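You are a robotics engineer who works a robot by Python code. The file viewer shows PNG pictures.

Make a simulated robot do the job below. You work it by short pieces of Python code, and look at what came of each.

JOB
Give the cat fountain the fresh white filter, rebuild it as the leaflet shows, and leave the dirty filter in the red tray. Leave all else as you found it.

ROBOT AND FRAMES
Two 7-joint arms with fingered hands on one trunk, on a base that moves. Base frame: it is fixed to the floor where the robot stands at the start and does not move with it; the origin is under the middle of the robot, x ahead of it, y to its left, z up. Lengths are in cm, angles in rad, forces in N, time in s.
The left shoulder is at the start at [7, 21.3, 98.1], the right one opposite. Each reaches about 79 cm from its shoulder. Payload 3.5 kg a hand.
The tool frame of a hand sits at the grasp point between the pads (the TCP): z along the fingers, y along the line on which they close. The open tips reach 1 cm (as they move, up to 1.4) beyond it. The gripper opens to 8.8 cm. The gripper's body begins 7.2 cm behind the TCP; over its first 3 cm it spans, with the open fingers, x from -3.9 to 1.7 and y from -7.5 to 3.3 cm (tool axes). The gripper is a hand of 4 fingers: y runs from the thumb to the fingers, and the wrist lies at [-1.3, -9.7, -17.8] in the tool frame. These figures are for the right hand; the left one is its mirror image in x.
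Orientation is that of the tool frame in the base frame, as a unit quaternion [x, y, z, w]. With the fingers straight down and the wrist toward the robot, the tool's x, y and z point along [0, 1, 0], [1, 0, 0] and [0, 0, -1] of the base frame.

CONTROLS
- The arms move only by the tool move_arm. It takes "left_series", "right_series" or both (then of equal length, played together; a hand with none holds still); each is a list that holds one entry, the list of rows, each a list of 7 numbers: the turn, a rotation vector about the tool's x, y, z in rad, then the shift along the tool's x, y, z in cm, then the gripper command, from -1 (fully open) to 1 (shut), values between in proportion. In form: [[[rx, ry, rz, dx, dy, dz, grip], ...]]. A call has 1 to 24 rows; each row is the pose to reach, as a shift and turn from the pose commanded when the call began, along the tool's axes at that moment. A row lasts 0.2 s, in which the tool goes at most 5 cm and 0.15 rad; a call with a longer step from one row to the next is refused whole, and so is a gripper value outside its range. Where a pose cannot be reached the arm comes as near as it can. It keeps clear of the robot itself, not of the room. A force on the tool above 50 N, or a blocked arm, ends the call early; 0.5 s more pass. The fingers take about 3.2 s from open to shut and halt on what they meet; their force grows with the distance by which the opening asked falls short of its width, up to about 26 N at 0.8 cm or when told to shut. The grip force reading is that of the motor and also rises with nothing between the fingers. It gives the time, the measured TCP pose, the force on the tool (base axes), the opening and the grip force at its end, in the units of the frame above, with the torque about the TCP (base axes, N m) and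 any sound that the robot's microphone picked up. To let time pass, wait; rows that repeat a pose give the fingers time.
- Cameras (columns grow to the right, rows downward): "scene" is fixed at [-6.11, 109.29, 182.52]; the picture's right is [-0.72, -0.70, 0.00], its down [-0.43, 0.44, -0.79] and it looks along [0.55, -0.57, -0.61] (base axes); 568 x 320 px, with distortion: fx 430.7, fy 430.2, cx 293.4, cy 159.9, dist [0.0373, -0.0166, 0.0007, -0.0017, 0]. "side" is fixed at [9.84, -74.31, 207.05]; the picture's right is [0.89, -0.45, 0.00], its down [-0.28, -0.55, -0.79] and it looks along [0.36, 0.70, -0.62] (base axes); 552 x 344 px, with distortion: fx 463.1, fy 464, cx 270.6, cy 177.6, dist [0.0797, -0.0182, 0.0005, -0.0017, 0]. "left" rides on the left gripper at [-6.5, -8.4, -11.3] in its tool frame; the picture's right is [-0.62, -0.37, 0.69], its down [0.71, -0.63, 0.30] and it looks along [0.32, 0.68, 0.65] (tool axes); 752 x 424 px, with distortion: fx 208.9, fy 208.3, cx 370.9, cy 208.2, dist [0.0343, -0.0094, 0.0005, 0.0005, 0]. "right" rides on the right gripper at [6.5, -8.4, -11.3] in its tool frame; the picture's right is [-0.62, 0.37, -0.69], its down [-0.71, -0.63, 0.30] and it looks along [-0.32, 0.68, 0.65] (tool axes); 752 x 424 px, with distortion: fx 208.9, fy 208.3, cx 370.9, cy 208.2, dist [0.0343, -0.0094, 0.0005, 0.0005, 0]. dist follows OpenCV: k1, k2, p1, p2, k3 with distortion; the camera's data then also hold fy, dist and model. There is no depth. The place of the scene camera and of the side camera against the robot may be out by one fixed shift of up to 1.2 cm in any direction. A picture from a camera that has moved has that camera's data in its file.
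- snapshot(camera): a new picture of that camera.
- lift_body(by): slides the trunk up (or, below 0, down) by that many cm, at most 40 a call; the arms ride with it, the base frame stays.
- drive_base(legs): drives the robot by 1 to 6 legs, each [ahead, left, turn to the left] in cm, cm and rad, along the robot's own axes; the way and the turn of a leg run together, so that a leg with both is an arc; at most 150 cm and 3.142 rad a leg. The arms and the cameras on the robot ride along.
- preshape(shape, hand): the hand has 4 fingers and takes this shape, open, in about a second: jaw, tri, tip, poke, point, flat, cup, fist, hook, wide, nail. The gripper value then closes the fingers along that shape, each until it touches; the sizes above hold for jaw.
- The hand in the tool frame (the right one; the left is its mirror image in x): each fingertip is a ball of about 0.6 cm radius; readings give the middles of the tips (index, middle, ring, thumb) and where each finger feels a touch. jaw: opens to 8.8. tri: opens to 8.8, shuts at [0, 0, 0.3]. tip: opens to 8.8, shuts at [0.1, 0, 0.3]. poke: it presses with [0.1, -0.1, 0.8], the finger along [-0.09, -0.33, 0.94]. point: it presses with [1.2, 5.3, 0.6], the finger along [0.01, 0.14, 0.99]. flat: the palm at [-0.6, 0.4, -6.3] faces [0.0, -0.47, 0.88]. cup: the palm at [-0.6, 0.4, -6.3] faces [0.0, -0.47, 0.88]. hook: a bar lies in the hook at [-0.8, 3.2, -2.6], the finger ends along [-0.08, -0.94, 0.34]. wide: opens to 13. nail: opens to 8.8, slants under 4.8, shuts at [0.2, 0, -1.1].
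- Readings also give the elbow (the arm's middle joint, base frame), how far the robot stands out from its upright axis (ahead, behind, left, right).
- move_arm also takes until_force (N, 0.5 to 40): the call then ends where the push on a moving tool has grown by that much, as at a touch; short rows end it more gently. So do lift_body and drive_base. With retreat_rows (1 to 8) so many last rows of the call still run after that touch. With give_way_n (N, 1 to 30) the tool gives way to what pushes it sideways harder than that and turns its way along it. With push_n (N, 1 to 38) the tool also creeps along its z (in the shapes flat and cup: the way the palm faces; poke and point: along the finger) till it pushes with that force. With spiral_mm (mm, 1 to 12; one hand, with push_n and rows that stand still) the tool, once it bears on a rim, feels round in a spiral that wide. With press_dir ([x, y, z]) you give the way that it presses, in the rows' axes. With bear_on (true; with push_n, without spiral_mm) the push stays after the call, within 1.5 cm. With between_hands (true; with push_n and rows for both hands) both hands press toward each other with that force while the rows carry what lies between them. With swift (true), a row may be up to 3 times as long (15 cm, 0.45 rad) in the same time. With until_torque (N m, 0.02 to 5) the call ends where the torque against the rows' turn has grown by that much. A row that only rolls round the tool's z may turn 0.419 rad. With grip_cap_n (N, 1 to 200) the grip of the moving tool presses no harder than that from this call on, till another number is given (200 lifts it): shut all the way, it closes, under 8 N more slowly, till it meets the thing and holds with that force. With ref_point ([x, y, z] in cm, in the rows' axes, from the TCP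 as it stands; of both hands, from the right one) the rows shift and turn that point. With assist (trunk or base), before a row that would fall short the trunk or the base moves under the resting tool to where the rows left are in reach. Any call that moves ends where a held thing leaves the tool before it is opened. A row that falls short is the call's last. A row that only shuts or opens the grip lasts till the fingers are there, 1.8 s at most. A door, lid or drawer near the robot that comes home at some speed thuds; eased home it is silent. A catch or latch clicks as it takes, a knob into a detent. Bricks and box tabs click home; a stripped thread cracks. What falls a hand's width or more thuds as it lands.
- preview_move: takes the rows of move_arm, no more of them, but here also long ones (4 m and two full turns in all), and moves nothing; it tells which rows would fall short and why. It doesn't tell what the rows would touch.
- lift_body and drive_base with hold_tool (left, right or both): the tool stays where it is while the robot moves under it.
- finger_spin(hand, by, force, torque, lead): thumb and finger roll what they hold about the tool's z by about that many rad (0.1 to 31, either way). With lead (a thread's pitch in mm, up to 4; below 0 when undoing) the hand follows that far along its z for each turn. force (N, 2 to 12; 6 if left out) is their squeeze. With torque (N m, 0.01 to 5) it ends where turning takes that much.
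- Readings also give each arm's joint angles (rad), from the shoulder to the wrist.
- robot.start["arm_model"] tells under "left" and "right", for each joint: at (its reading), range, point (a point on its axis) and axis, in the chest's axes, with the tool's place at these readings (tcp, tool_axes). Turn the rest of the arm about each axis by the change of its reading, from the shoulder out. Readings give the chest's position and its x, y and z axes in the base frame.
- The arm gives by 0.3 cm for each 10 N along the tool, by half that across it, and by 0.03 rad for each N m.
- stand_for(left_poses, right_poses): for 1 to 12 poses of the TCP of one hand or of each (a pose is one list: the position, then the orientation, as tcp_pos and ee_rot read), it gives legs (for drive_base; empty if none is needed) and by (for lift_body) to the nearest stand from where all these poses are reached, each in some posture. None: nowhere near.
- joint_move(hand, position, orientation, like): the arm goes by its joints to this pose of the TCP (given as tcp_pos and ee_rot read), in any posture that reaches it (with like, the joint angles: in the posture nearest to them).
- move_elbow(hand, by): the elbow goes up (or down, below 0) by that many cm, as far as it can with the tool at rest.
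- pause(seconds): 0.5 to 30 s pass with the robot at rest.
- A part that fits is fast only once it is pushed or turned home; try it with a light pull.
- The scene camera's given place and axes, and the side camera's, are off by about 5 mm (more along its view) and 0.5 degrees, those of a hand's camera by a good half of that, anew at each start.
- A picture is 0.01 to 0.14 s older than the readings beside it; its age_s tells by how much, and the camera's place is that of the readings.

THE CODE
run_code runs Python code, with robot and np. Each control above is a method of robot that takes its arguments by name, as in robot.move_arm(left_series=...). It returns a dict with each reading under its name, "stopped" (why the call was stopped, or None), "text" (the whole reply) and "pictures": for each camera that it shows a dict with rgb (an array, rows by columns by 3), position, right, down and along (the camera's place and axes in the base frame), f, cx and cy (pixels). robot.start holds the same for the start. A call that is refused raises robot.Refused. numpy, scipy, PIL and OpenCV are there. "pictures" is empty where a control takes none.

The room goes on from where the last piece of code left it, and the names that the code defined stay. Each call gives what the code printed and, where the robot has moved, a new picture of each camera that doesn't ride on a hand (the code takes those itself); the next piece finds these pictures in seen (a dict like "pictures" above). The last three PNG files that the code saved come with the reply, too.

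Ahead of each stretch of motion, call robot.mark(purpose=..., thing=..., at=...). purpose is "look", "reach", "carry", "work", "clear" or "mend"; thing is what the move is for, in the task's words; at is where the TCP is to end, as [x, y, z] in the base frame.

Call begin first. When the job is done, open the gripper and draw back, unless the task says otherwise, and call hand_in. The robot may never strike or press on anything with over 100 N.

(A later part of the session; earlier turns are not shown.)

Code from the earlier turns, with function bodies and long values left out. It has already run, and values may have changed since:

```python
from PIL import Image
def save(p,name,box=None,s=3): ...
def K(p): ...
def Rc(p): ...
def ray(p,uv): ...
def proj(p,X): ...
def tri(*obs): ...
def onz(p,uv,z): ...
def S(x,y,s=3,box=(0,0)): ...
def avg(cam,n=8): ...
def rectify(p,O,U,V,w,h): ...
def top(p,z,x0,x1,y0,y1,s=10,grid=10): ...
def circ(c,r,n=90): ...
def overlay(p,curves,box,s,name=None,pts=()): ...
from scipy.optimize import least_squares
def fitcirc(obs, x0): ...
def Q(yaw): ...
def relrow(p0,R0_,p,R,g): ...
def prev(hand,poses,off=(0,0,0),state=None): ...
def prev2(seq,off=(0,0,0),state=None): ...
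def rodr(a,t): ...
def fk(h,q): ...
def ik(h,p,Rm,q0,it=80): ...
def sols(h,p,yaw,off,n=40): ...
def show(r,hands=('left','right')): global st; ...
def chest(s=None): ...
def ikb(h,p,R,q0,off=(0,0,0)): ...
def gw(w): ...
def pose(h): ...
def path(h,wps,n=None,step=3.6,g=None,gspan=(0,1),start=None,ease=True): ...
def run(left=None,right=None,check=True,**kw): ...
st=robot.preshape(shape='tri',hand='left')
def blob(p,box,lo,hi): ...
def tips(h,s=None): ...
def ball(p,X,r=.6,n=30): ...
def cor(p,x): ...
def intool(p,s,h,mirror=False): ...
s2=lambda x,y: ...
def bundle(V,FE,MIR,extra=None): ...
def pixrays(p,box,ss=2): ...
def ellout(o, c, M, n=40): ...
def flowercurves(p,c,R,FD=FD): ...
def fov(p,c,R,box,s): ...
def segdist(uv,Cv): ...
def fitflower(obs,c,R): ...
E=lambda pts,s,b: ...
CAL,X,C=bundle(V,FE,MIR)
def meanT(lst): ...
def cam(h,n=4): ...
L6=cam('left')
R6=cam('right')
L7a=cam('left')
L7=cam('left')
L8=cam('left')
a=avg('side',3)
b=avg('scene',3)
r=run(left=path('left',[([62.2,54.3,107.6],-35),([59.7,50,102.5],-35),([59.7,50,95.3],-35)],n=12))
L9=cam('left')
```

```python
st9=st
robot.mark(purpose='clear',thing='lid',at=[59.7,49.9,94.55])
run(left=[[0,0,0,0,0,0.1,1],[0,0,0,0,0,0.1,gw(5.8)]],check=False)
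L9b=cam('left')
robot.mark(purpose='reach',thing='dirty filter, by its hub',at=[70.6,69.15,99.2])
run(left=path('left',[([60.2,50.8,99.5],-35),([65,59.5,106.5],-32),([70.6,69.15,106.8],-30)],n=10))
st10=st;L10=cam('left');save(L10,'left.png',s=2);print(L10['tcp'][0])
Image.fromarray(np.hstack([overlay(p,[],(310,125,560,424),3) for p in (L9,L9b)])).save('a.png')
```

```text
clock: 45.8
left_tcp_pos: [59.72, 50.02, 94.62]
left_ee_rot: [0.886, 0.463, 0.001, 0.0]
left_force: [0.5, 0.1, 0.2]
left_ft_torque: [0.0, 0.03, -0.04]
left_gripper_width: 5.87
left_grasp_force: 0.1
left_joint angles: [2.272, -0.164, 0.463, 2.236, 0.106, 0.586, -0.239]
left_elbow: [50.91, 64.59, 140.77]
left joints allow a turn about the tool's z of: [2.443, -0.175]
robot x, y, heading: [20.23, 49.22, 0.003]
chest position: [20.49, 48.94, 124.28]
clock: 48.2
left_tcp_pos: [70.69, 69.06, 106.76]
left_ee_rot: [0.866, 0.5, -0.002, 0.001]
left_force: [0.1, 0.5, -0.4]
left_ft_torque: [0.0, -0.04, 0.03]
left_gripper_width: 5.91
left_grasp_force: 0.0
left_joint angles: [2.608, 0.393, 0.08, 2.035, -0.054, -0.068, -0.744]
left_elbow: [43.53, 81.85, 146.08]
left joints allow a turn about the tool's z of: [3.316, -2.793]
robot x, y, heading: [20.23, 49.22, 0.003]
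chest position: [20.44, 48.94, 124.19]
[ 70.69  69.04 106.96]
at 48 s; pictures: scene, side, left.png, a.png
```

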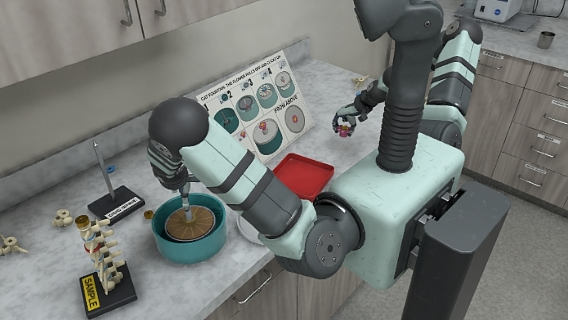

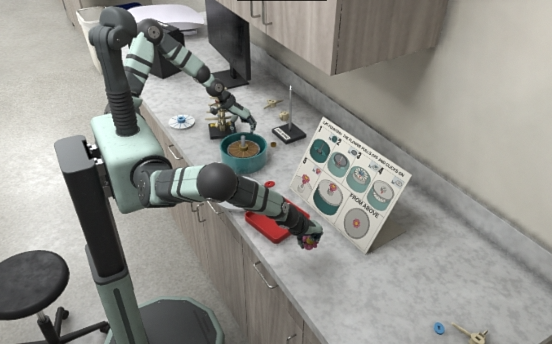

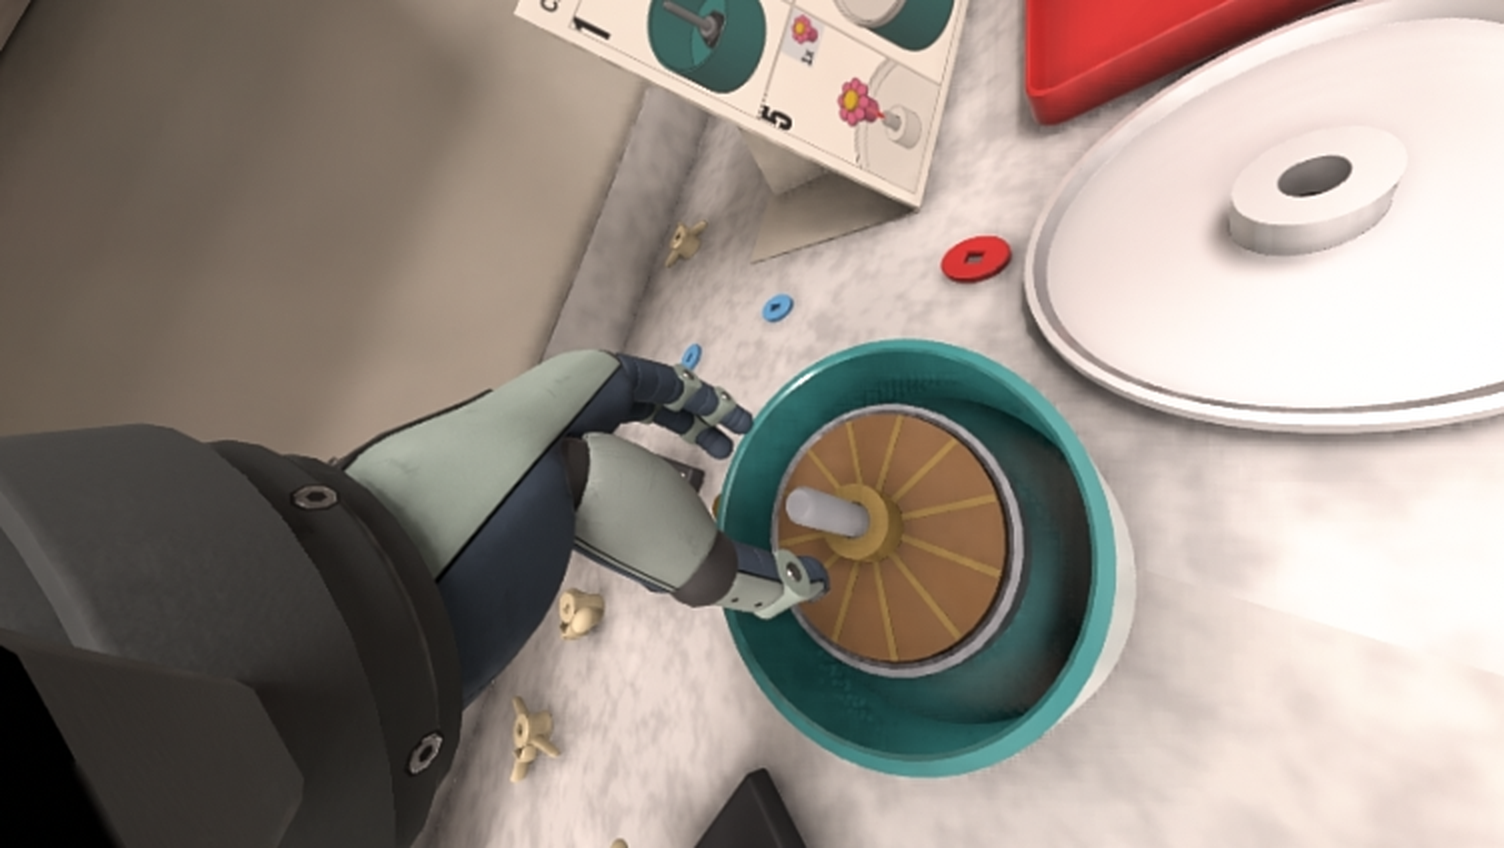

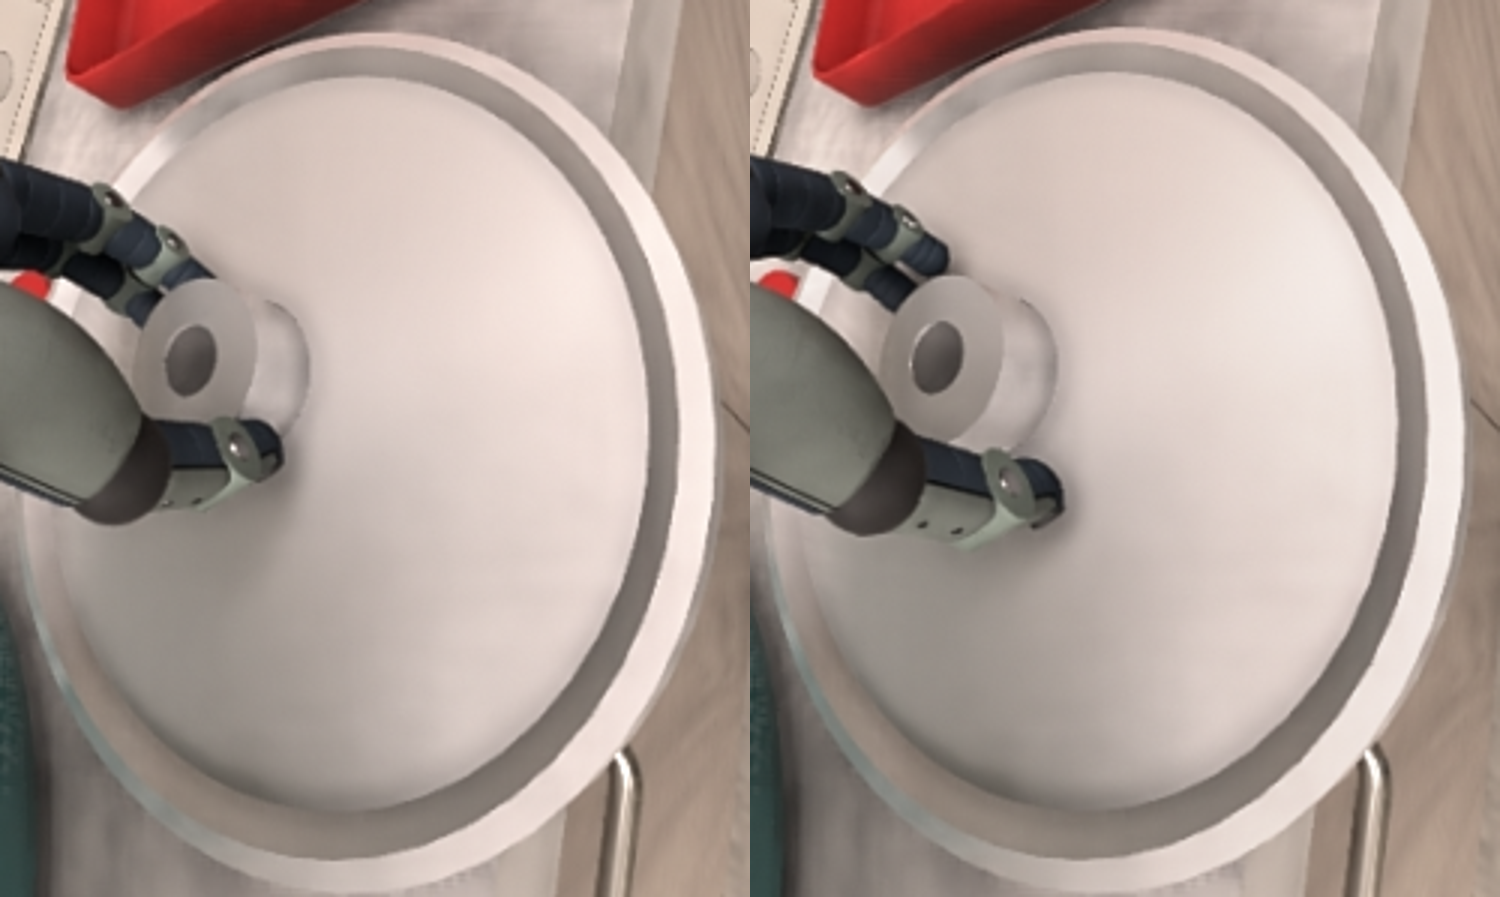

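```python
c=list(onz(L10,s2(798.5,503),104.3)[:2]);print(c)
def fitzr(p,uvs,c,z0,r0):
    rays=[ray(p,u) for u in uvs]
    f=lambda x:[np.linalg.norm((o+d*(x[0]-o[2])/d[2])[:2]-c)-x[1] for o,d in rays]
    r=least_squares(f,[z0,r0]);return r.x,np.std(r.fun).round(3)
print('filter top',fitzr(L10,[s2(*u) for u in [(777,530),(800,455),(850,417),(890,412),(950,435),(995,495),(1006,550),(985,612),(940,652),(895,662),(835,640)]],c,98,6))
print('bowl rim',fitzr(L10,[s2(*u) for u in [(718,530),(800,372),(905,338),(1020,378),(1095,470),(1116,560),(1085,680),(1010,758),(925,778),(820,742),(750,670)]],c,100,9.6))
cur=[circ(c+[98.3],1.8),circ(c+[99.8],1.8),circ(c+[99.8],.85,30),circ(c+[104.3],.5,20),circ(c+[98.3],6.1)]
overlay(L10,cur,(375,195,520,345),7,'a.png')
b=avg('scene',4);b=cor(b,CAL['sc'])
overlay(b,cur,(150,185,230,265),11,'b.png')
Image.fromarray(np.hstack([top(p,94.8,52,82,15,45,s=17,grid=5) for p in (C['L0'],C['sc'],R6)])).save('top.png')
```

```text
[np.float64(70.79), np.float64(68.98)]
filter top (array([98.4 ,  6.02]), np.float64(0.067))
bowl rim (array([100.08,   9.48]), np.float64(0.06))
at 48 s; pictures: a.png, b.png, top.png
```

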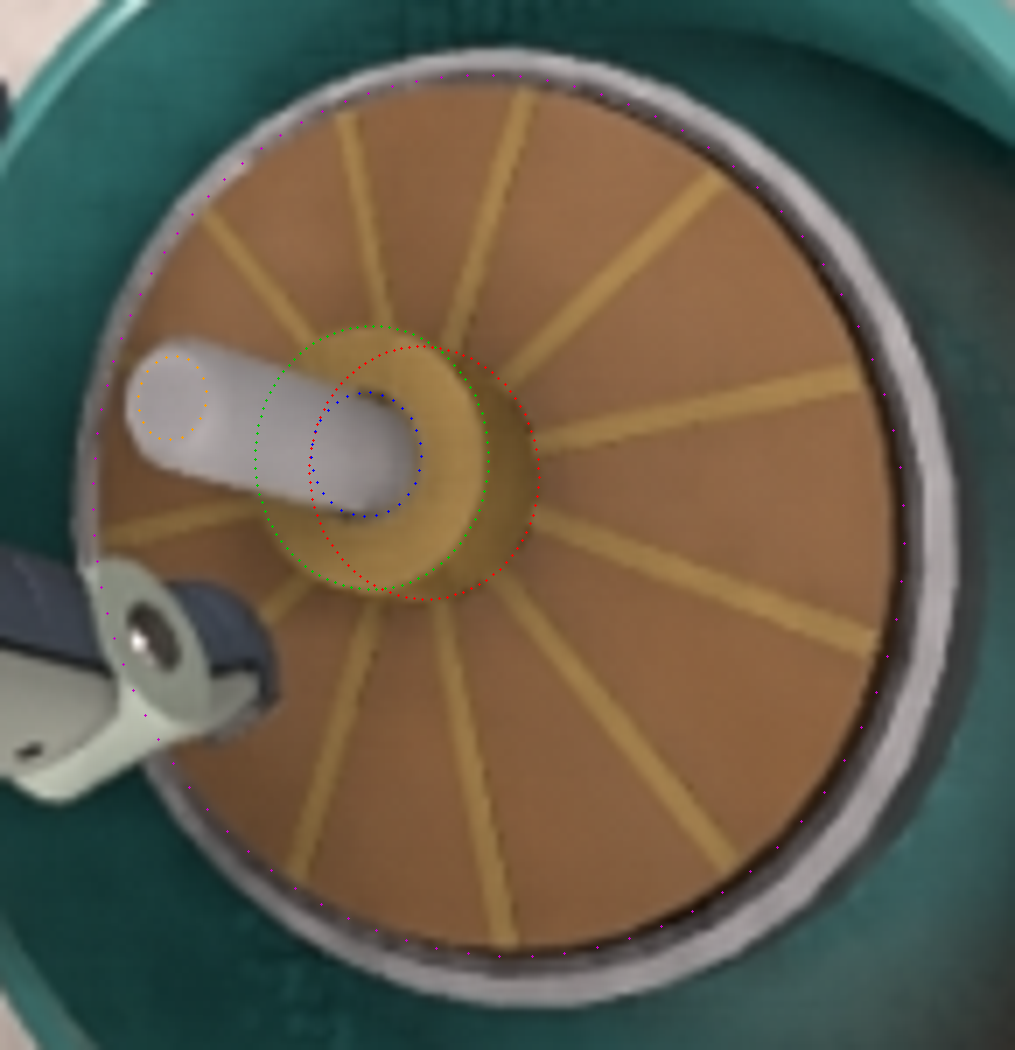

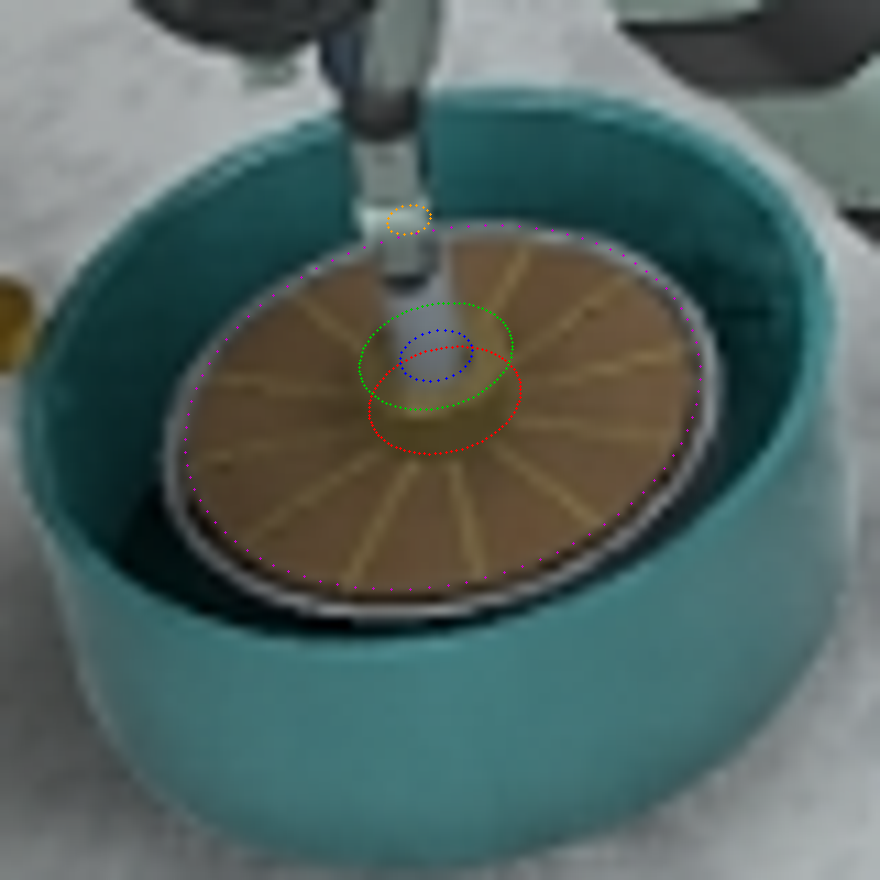

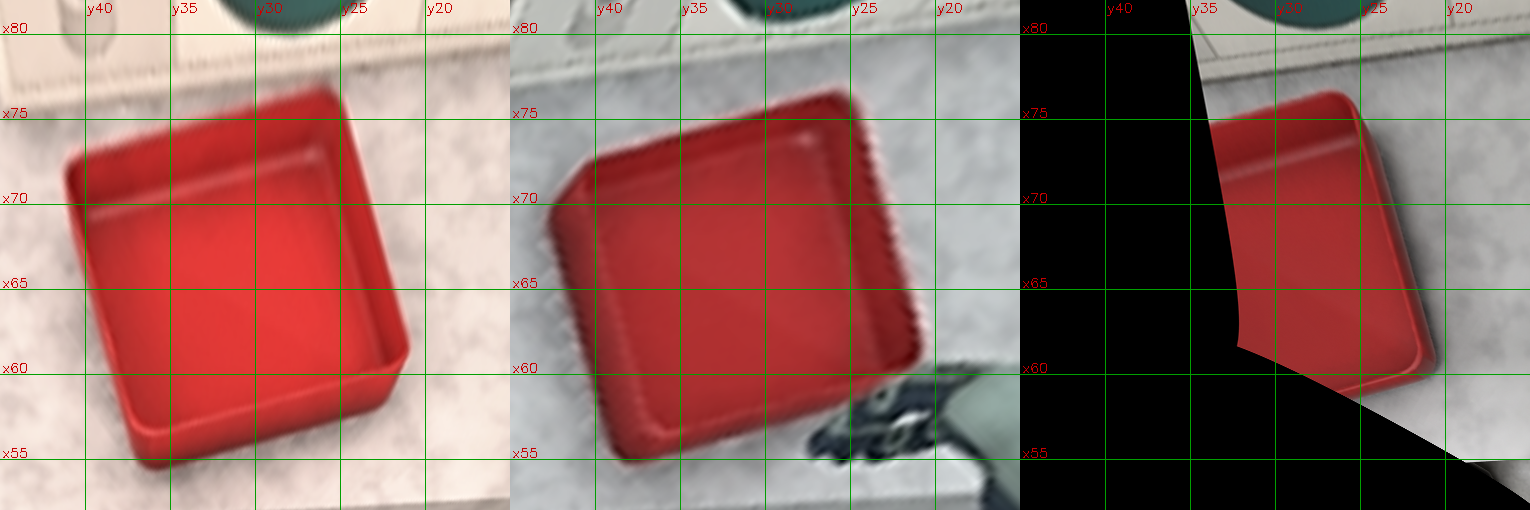

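```python
robot.mark(purpose='reach',thing='dirty filter, by its hub',at=[70.7,69.0,99.6])
r=run(left=path('left',[([70.72,69.0,99.62],-30)],n=6,g=gw(5.2),start=L10['tcp']),until_force=6)
L11a=cam('left')
if not r['stopped']:
    run(left=[[0,0,0,0,0,0,1]],check=False,grip_cap_n=14)
print(st['left_fingertips'])
st11=st;L11=cam('left');print(L11['tcp'][0])
Image.fromarray(np.hstack([overlay(p,[],(330,185,440,305),7) for p in (L11a,L11)])).save('a.png')
```

```text
clock: 51.5
left_tcp_pos: [70.72, 69.11, 99.35]
left_ee_rot: [0.865, 0.501, 0.0, -0.002]
left_force: [-0.6, 0.7, 0.0]
left_ft_torque: [0.01, -0.03, 0.01]
left_gripper_width: 5.24
left_grasp_force: 0.0
left_joint angles: [2.381, 0.398, 0.087, 2.005, -0.112, 0.11, -0.813]
left_elbow: [47.86, 81.75, 141.85]
left joints allow a turn about the tool's z of: [3.316, -4.363]
robot x, y, heading: [20.23, 49.22, 0.003]
chest position: [20.46, 48.95, 124.19]
clock: 53.4
left_tcp_pos: [70.72, 69.12, 99.37]
left_ee_rot: [0.865, 0.501, 0.001, -0.001]
left_force: [-0.2, 0.8, 0.3]
left_mean force: [0.1, 0.0, 0.1]
left_ft_torque: [0.0, 0.01, -0.01]
left_gripper_width: 2.74
left_grasp_force: 13.8
left_touch: [[-0.75, 1.66, 0.22], [0.62, 1.45, 0.28], -, [-0.2, -1.93, 0.17]]
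left_joint angles: [2.381, 0.398, 0.087, 2.005, -0.112, 0.112, -0.813]
left_elbow: [47.86, 81.75, 141.85]
left joints allow a turn about the tool's z of: [3.316, -4.363]
robot x, y, heading: [20.23, 49.22, 0.003]
chest position: [20.46, 48.95, 124.19]
[[-0.85, 1.91, 0.28], [0.83, 1.81, 0.33], [2.1, -0.5, -5.06], [-0.01, -2.19, 0.22]]
[70.91 69.08 99.6 ]
at 53 s; pictures: scene, side, a.png
```

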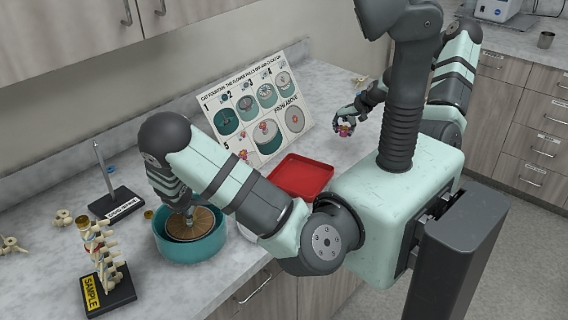

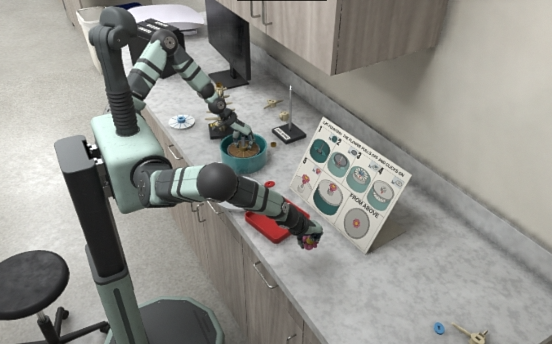

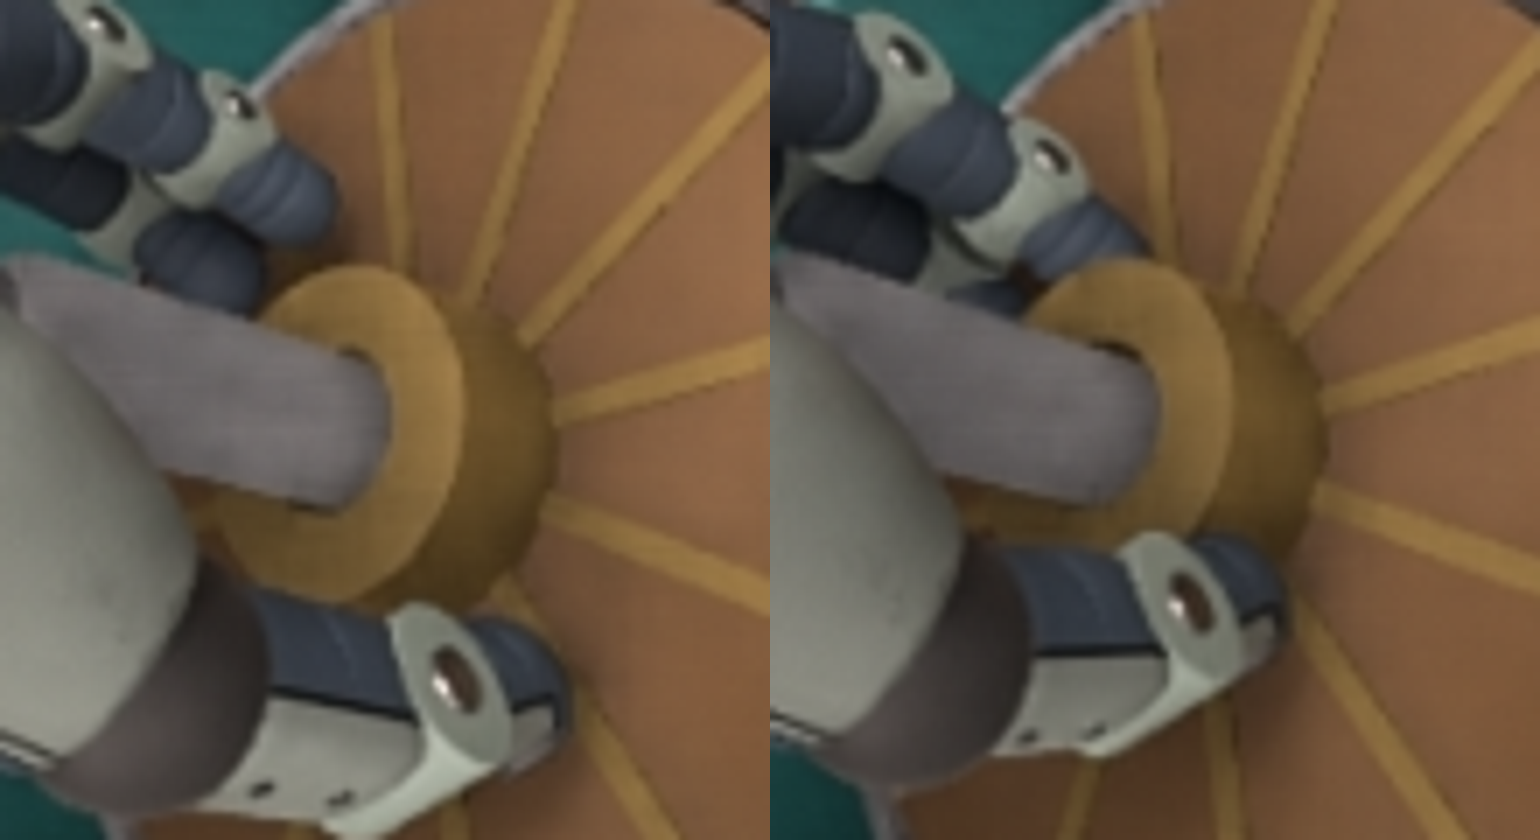

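```python
robot.mark(purpose='carry',thing='dirty filter: to the red tray',at=[66.5,31.2,94.5])
r=run(left=[[0,0,0,0,0,-d,1] for d in (0.3,1.0,2.1,3.4,4.8,6.2,7.6,8.6)],check=False)
st12=st;L12=cam('left');print(L12['tcp'][0])
Image.fromarray(np.hstack([overlay(p,[],(320,150,580,410),3) for p in (L11,L12)])).save('a.png')
a=avg('side',3);b=avg('scene',3)
Image.fromarray(np.hstack([overlay(a,[],(200,100,290,190),8),overlay(b,[],(130,150,250,270),6)])).save('c.png')
rows=path('left',[([69,55,107.5],-42),([66.7,33.5,101],-60),([66.5,31.2,95.6],-60)],n=15)
print(robot.preview_move(left_series=[rows])['text'])
```

```text
clock: 55.6
left_tcp_pos: [70.77, 69.17, 108.02]
left_ee_rot: [0.865, 0.501, 0.0, -0.002]
left_force: [0.1, 0.1, -1.1]
left_ft_torque: [0.03, 0.0, -0.01]
left_gripper_width: 2.74
left_grasp_force: 13.8
left_touch: [[-0.61, 1.58, 0.29], [0.56, 1.48, 0.3], -, [-0.03, -1.9, 0.15]]
left_joint angles: [2.641, 0.377, 0.075, 2.033, -0.049, -0.094, -0.723]
left_elbow: [42.53, 80.94, 147.3]
left joints allow a turn about the tool's z of: [3.316, -2.618]
robot x, y, heading: [20.23, 49.22, 0.003]
chest position: [20.45, 48.95, 124.19]
[ 70.74  69.17 108.24]
every row is in reach
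left fingertips at the last pose, as now bent (base frame): [[66.9, 29.0, 95.3], [68.0, 29.8, 95.3], [68.1, 32.4, 101.1], [65.4, 32.9, 95.3]]
at 56 s; pictures: scene, side, a.png, c.png
```

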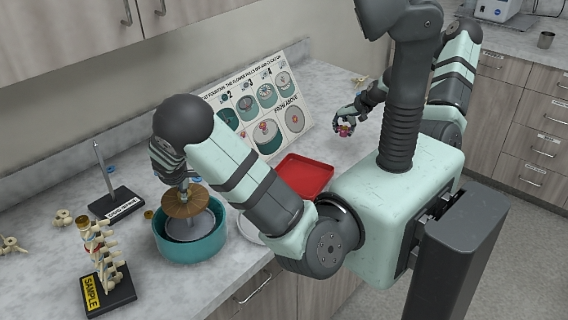

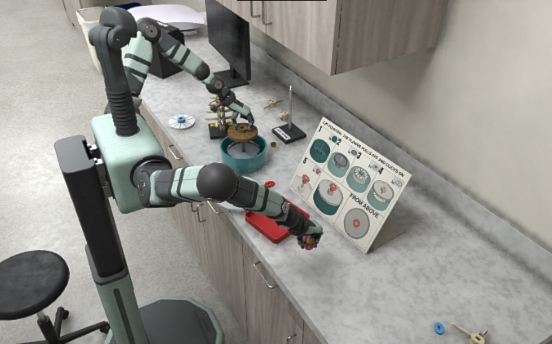

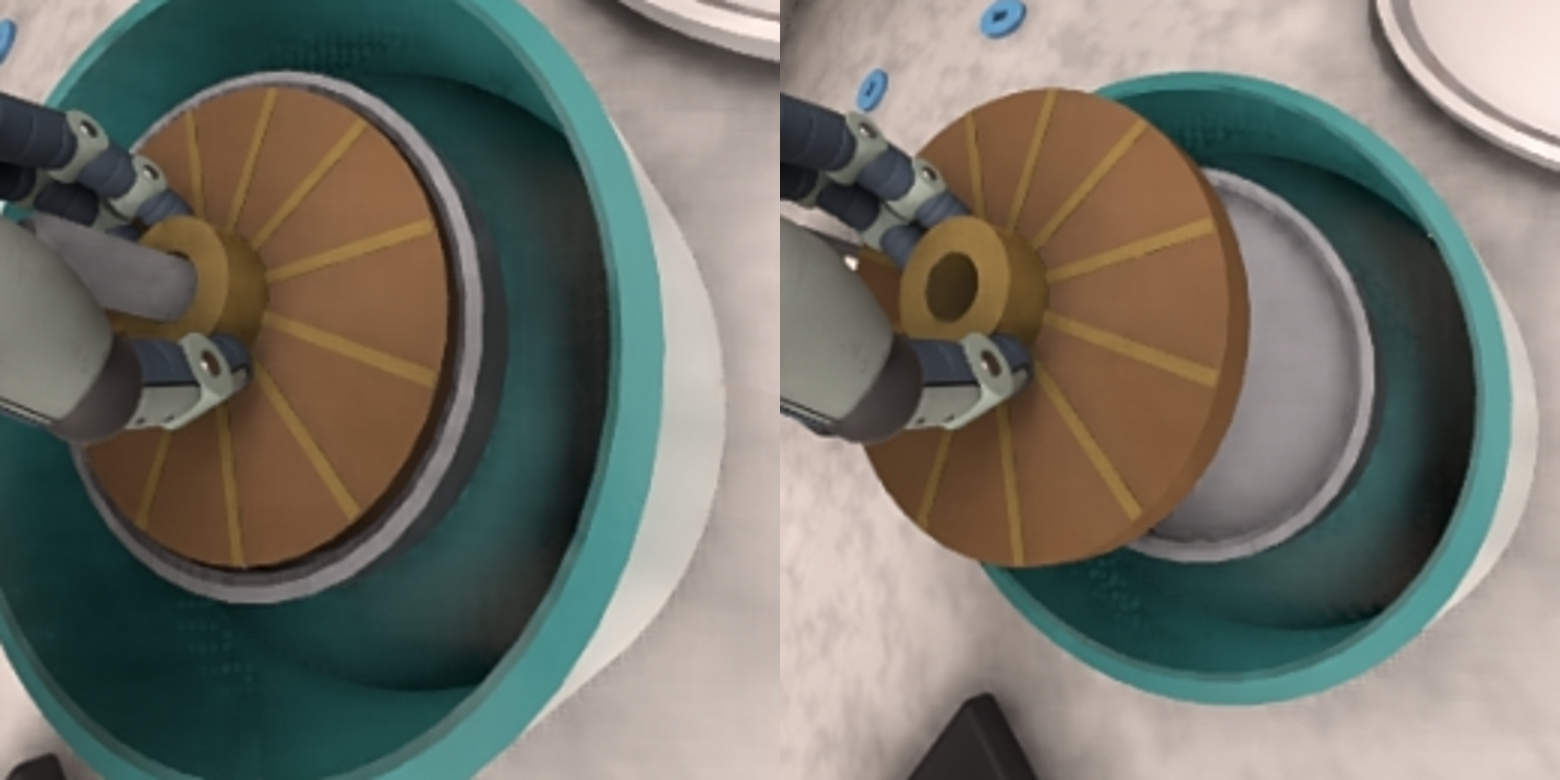

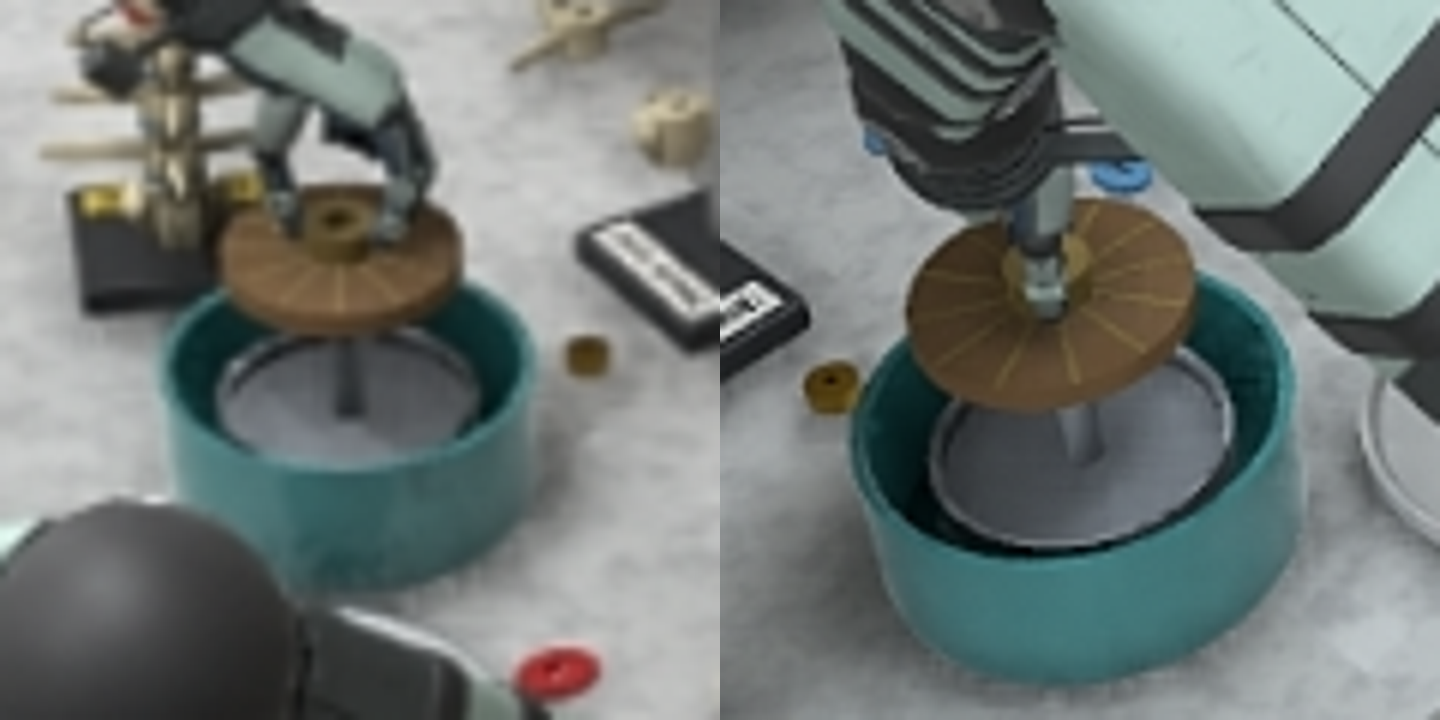

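```python
robot.mark(purpose='carry',thing='dirty filter: into the red tray',at=[66.5,31.2,94.8])
r=run(left=path('left',[([69,55,107.8],-42),([66.7,33.0,101],-60),([66.5,31.2,95.9],-60)],n=15))
if not r['stopped']:
    run(left=[[0,0,0,0,0,d,1] for d in (0.4,0.75,1.05,1.35,1.65,1.95)],check=False,until_force=3.5)
L13=cam('left');save(L13,'left.png',s=2)
R13=cam('right');save(R13,'right.png',s=2)
```

```text
clock: 59.1
left_tcp_pos: [66.63, 30.92, 95.96]
left_ee_rot: [0.966, 0.26, 0.002, 0.001]
left_force: [-0.4, -0.8, 0.2]
left_ft_torque: [0.0, 0.0, -0.01]
left_gripper_width: 2.75
left_grasp_force: 13.9
left_touch: [[-0.58, 1.58, 0.3], [0.61, 1.5, 0.26], -, [-0.07, -1.86, 0.14]]
left_joint angles: [1.955, -0.264, 0.822, 1.457, 0.281, 0.016, -0.744]
left_elbow: [53.71, 60.93, 132.6]
left joints allow a turn about the tool's z of: [1.047, -0.524]
robot x, y, heading: [20.23, 49.22, 0.003]
chest position: [20.54, 48.84, 124.07]
clock: 60.6
left_tcp_pos: [66.49, 30.96, 94.8]
left_ee_rot: [0.966, 0.259, 0.003, 0.001]
left_force: [0.1, -0.7, 0.4]
left_ft_torque: [0.03, 0.02, -0.03]
left_gripper_width: 2.76
left_grasp_force: 14.4
left_touch: [[-0.55, 1.58, 0.29], [0.64, 1.53, 0.27], -, [-0.19, -1.93, 0.21]]
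left_joint angles: [1.902, -0.246, 0.855, 1.443, 0.319, 0.037, -0.794]
left_elbow: [54.32, 61.26, 131.8]
left joints allow a turn about the tool's z of: [1.047, -0.524]
robot x, y, heading: [20.23, 49.22, 0.003]
chest position: [20.55, 48.83, 124.08]
stopped in row 5 (left hand): the force on the tool changed by as much as was asked; the commanded pose now lies on the row's line, as far along as the tool got
at 61 s; pictures: scene, side, left.png, right.png
```

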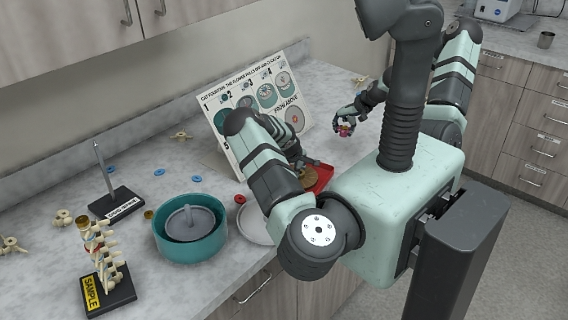

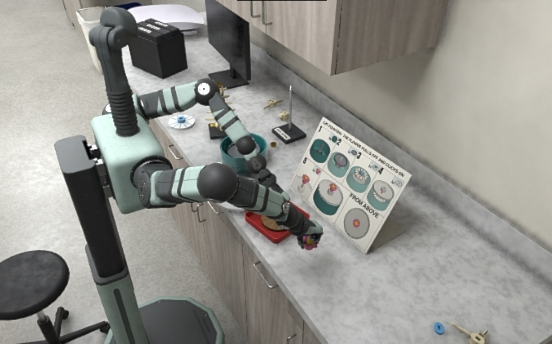

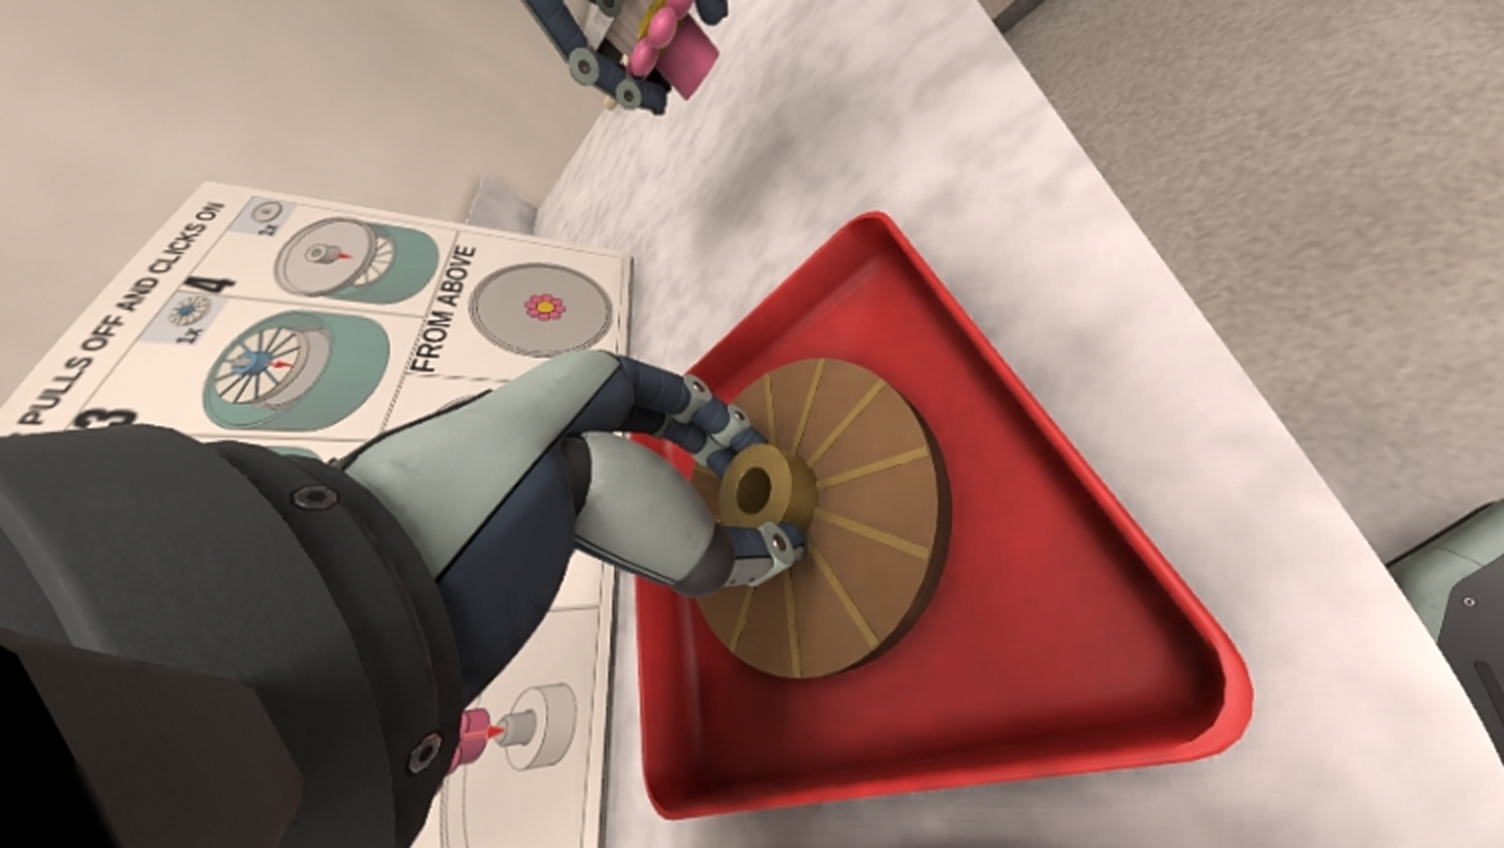

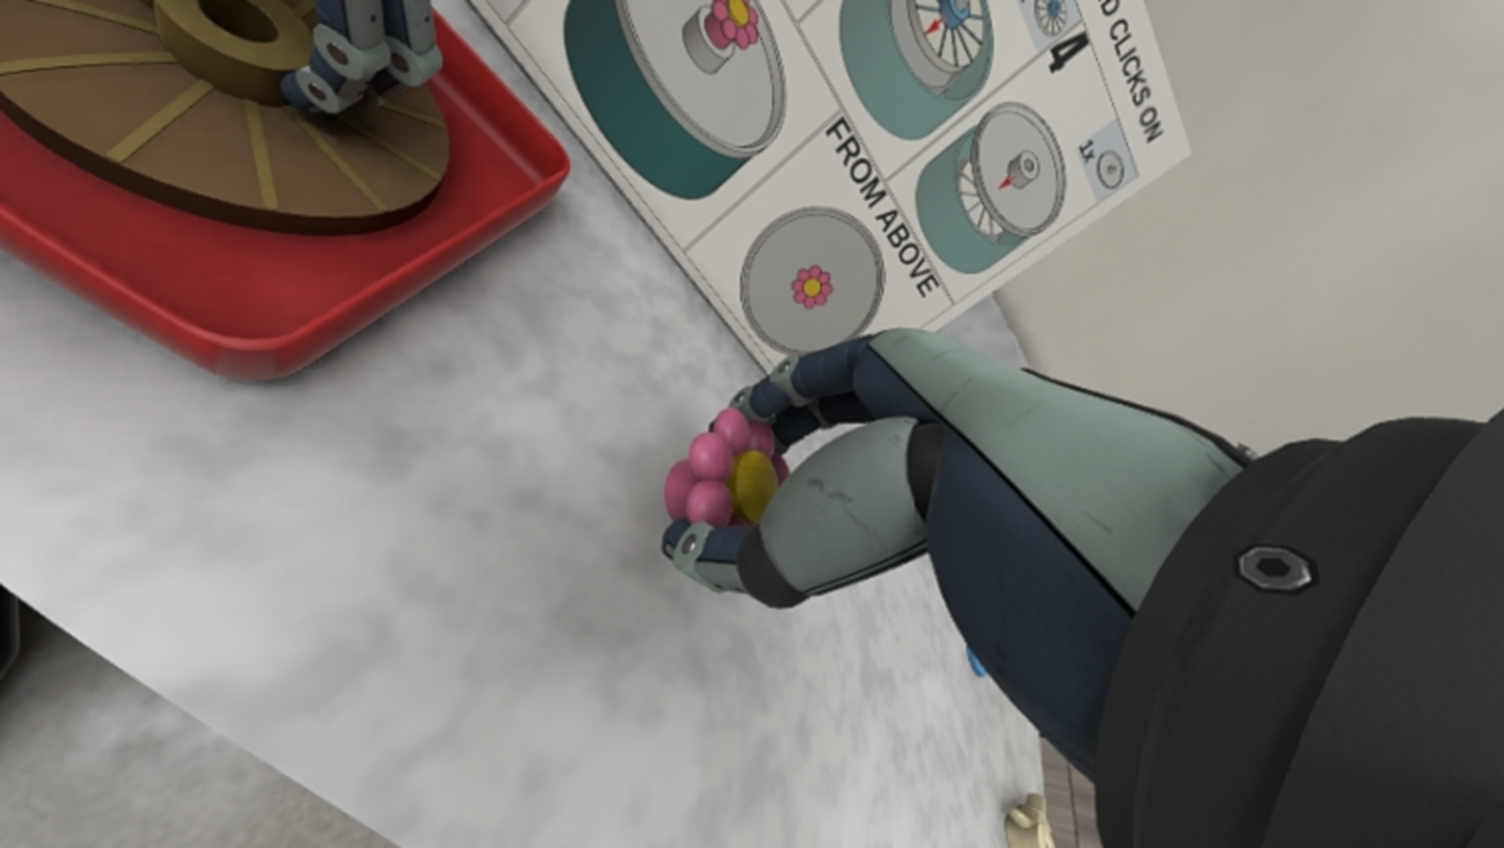

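```python
Image.fromarray(np.hstack([top(p,93.25,46,70,96,120,s=17,grid=2) for p in (C['L1'],C['R1'],C['R2'],C['sd'])])).save('top.png')
rows=path('left',[([66.2,32.5,99.5],-58),([62,62,105],-45),([56.5,81,104.5],-38),([54,95,102.5],-28),([57.1,108.8,99],-10)],n=23)
print(max(np.linalg.norm(np.diff(np.array([[0]*7]+rows)[:,3:6],axis=0),axis=1)))
print(robot.preview_move(left_series=[rows])['text'])
```

```text
4.626674645843842
every row is in reach
left fingertips at the last pose, as now bent (base frame): [[58.9, 107.8, 98.6], [59.1, 109.2, 98.6], [57.2, 111.0, 104.4], [55.0, 109.2, 98.7]]
at 61 s; pictures: scene, side, top.png
```

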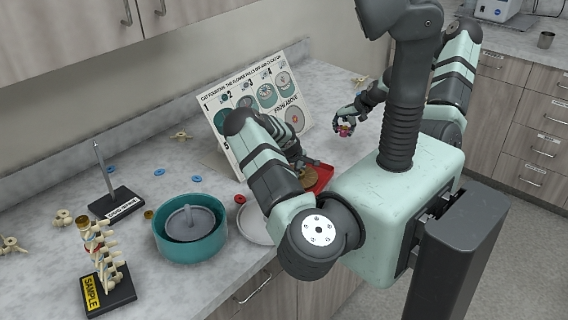

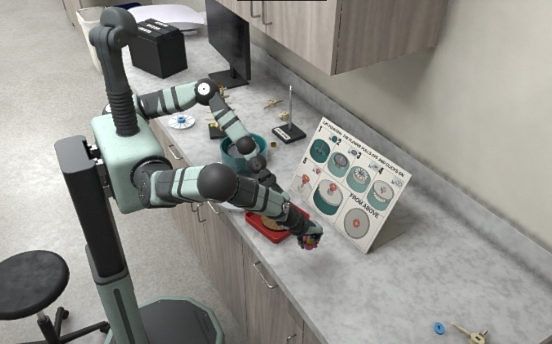

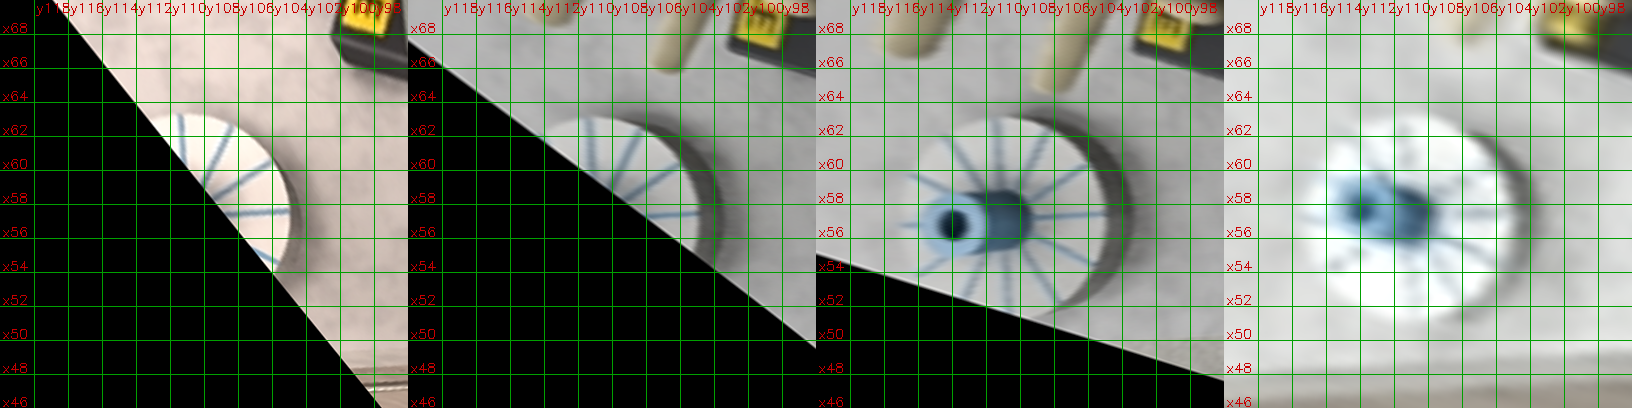

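```python
robot.mark(purpose='clear',thing='dirty filter',at=[66.5,31.0,94.8])
run(left=[[0,0,0,0,0,0,gw(5.6)]],check=False)
robot.mark(purpose='reach',thing='fresh white filter, by its hub',at=[57.2,108.9,94.5])
run(left=path('left',[([66.2,32.5,99.5],-58),([62,62,105],-45),([56.5,81,104.5],-38),([54,95,102.5],-28),([57.2,108.9,98.5],-10)],n=24))
st14=st;L14=cam('left');save(L14,'left.png',s=2);print(L14['tcp'][0])
Image.fromarray(np.hstack([top(L14,z,50,65,101.5,116.5,s=50,grid=1) for z in (93.3,94.85)])).save('top.png')
```

```text
clock: 62.4
left_tcp_pos: [66.46, 30.96, 94.78]
left_ee_rot: [0.966, 0.259, 0.003, 0.001]
left_force: [0.1, 0.1, -0.1]
left_mean force: [0.06, 0.05, 0.23]
left_ft_torque: [-0.01, -0.01, 0.0]
left_gripper_width: 5.62
left_grasp_force: 0.0
left_joint angles: [1.902, -0.246, 0.855, 1.443, 0.318, 0.037, -0.794]
left_elbow: [54.32, 61.26, 131.8]
left joints allow a turn about the tool's z of: [1.047, -0.524]
robot x, y, heading: [20.23, 49.22, 0.003]
chest position: [20.54, 48.82, 124.08]
clock: 68.5
left_tcp_pos: [57.4, 108.84, 98.45]
left_ee_rot: [0.766, 0.642, -0.001, 0.002]
left_force: [-1.0, -0.1, -0.1]
left_ft_torque: [-0.02, -0.01, 0.01]
left_gripper_width: 5.63
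left_grasp_force: 0.1
left_joint angles: [2.002, 1.765, 1.197, 1.368, 1.049, -0.25, -2.082]
left_elbow: [24.55, 100.08, 121.8]
left joints allow a turn about the tool's z of: [3.142, -2.793]
robot x, y, heading: [20.23, 49.22, 0.003]
chest position: [20.29, 49.17, 124.19]
[ 57.49 108.97  98.66]
at 68 s; pictures: scene, side, left.png, top.png
```

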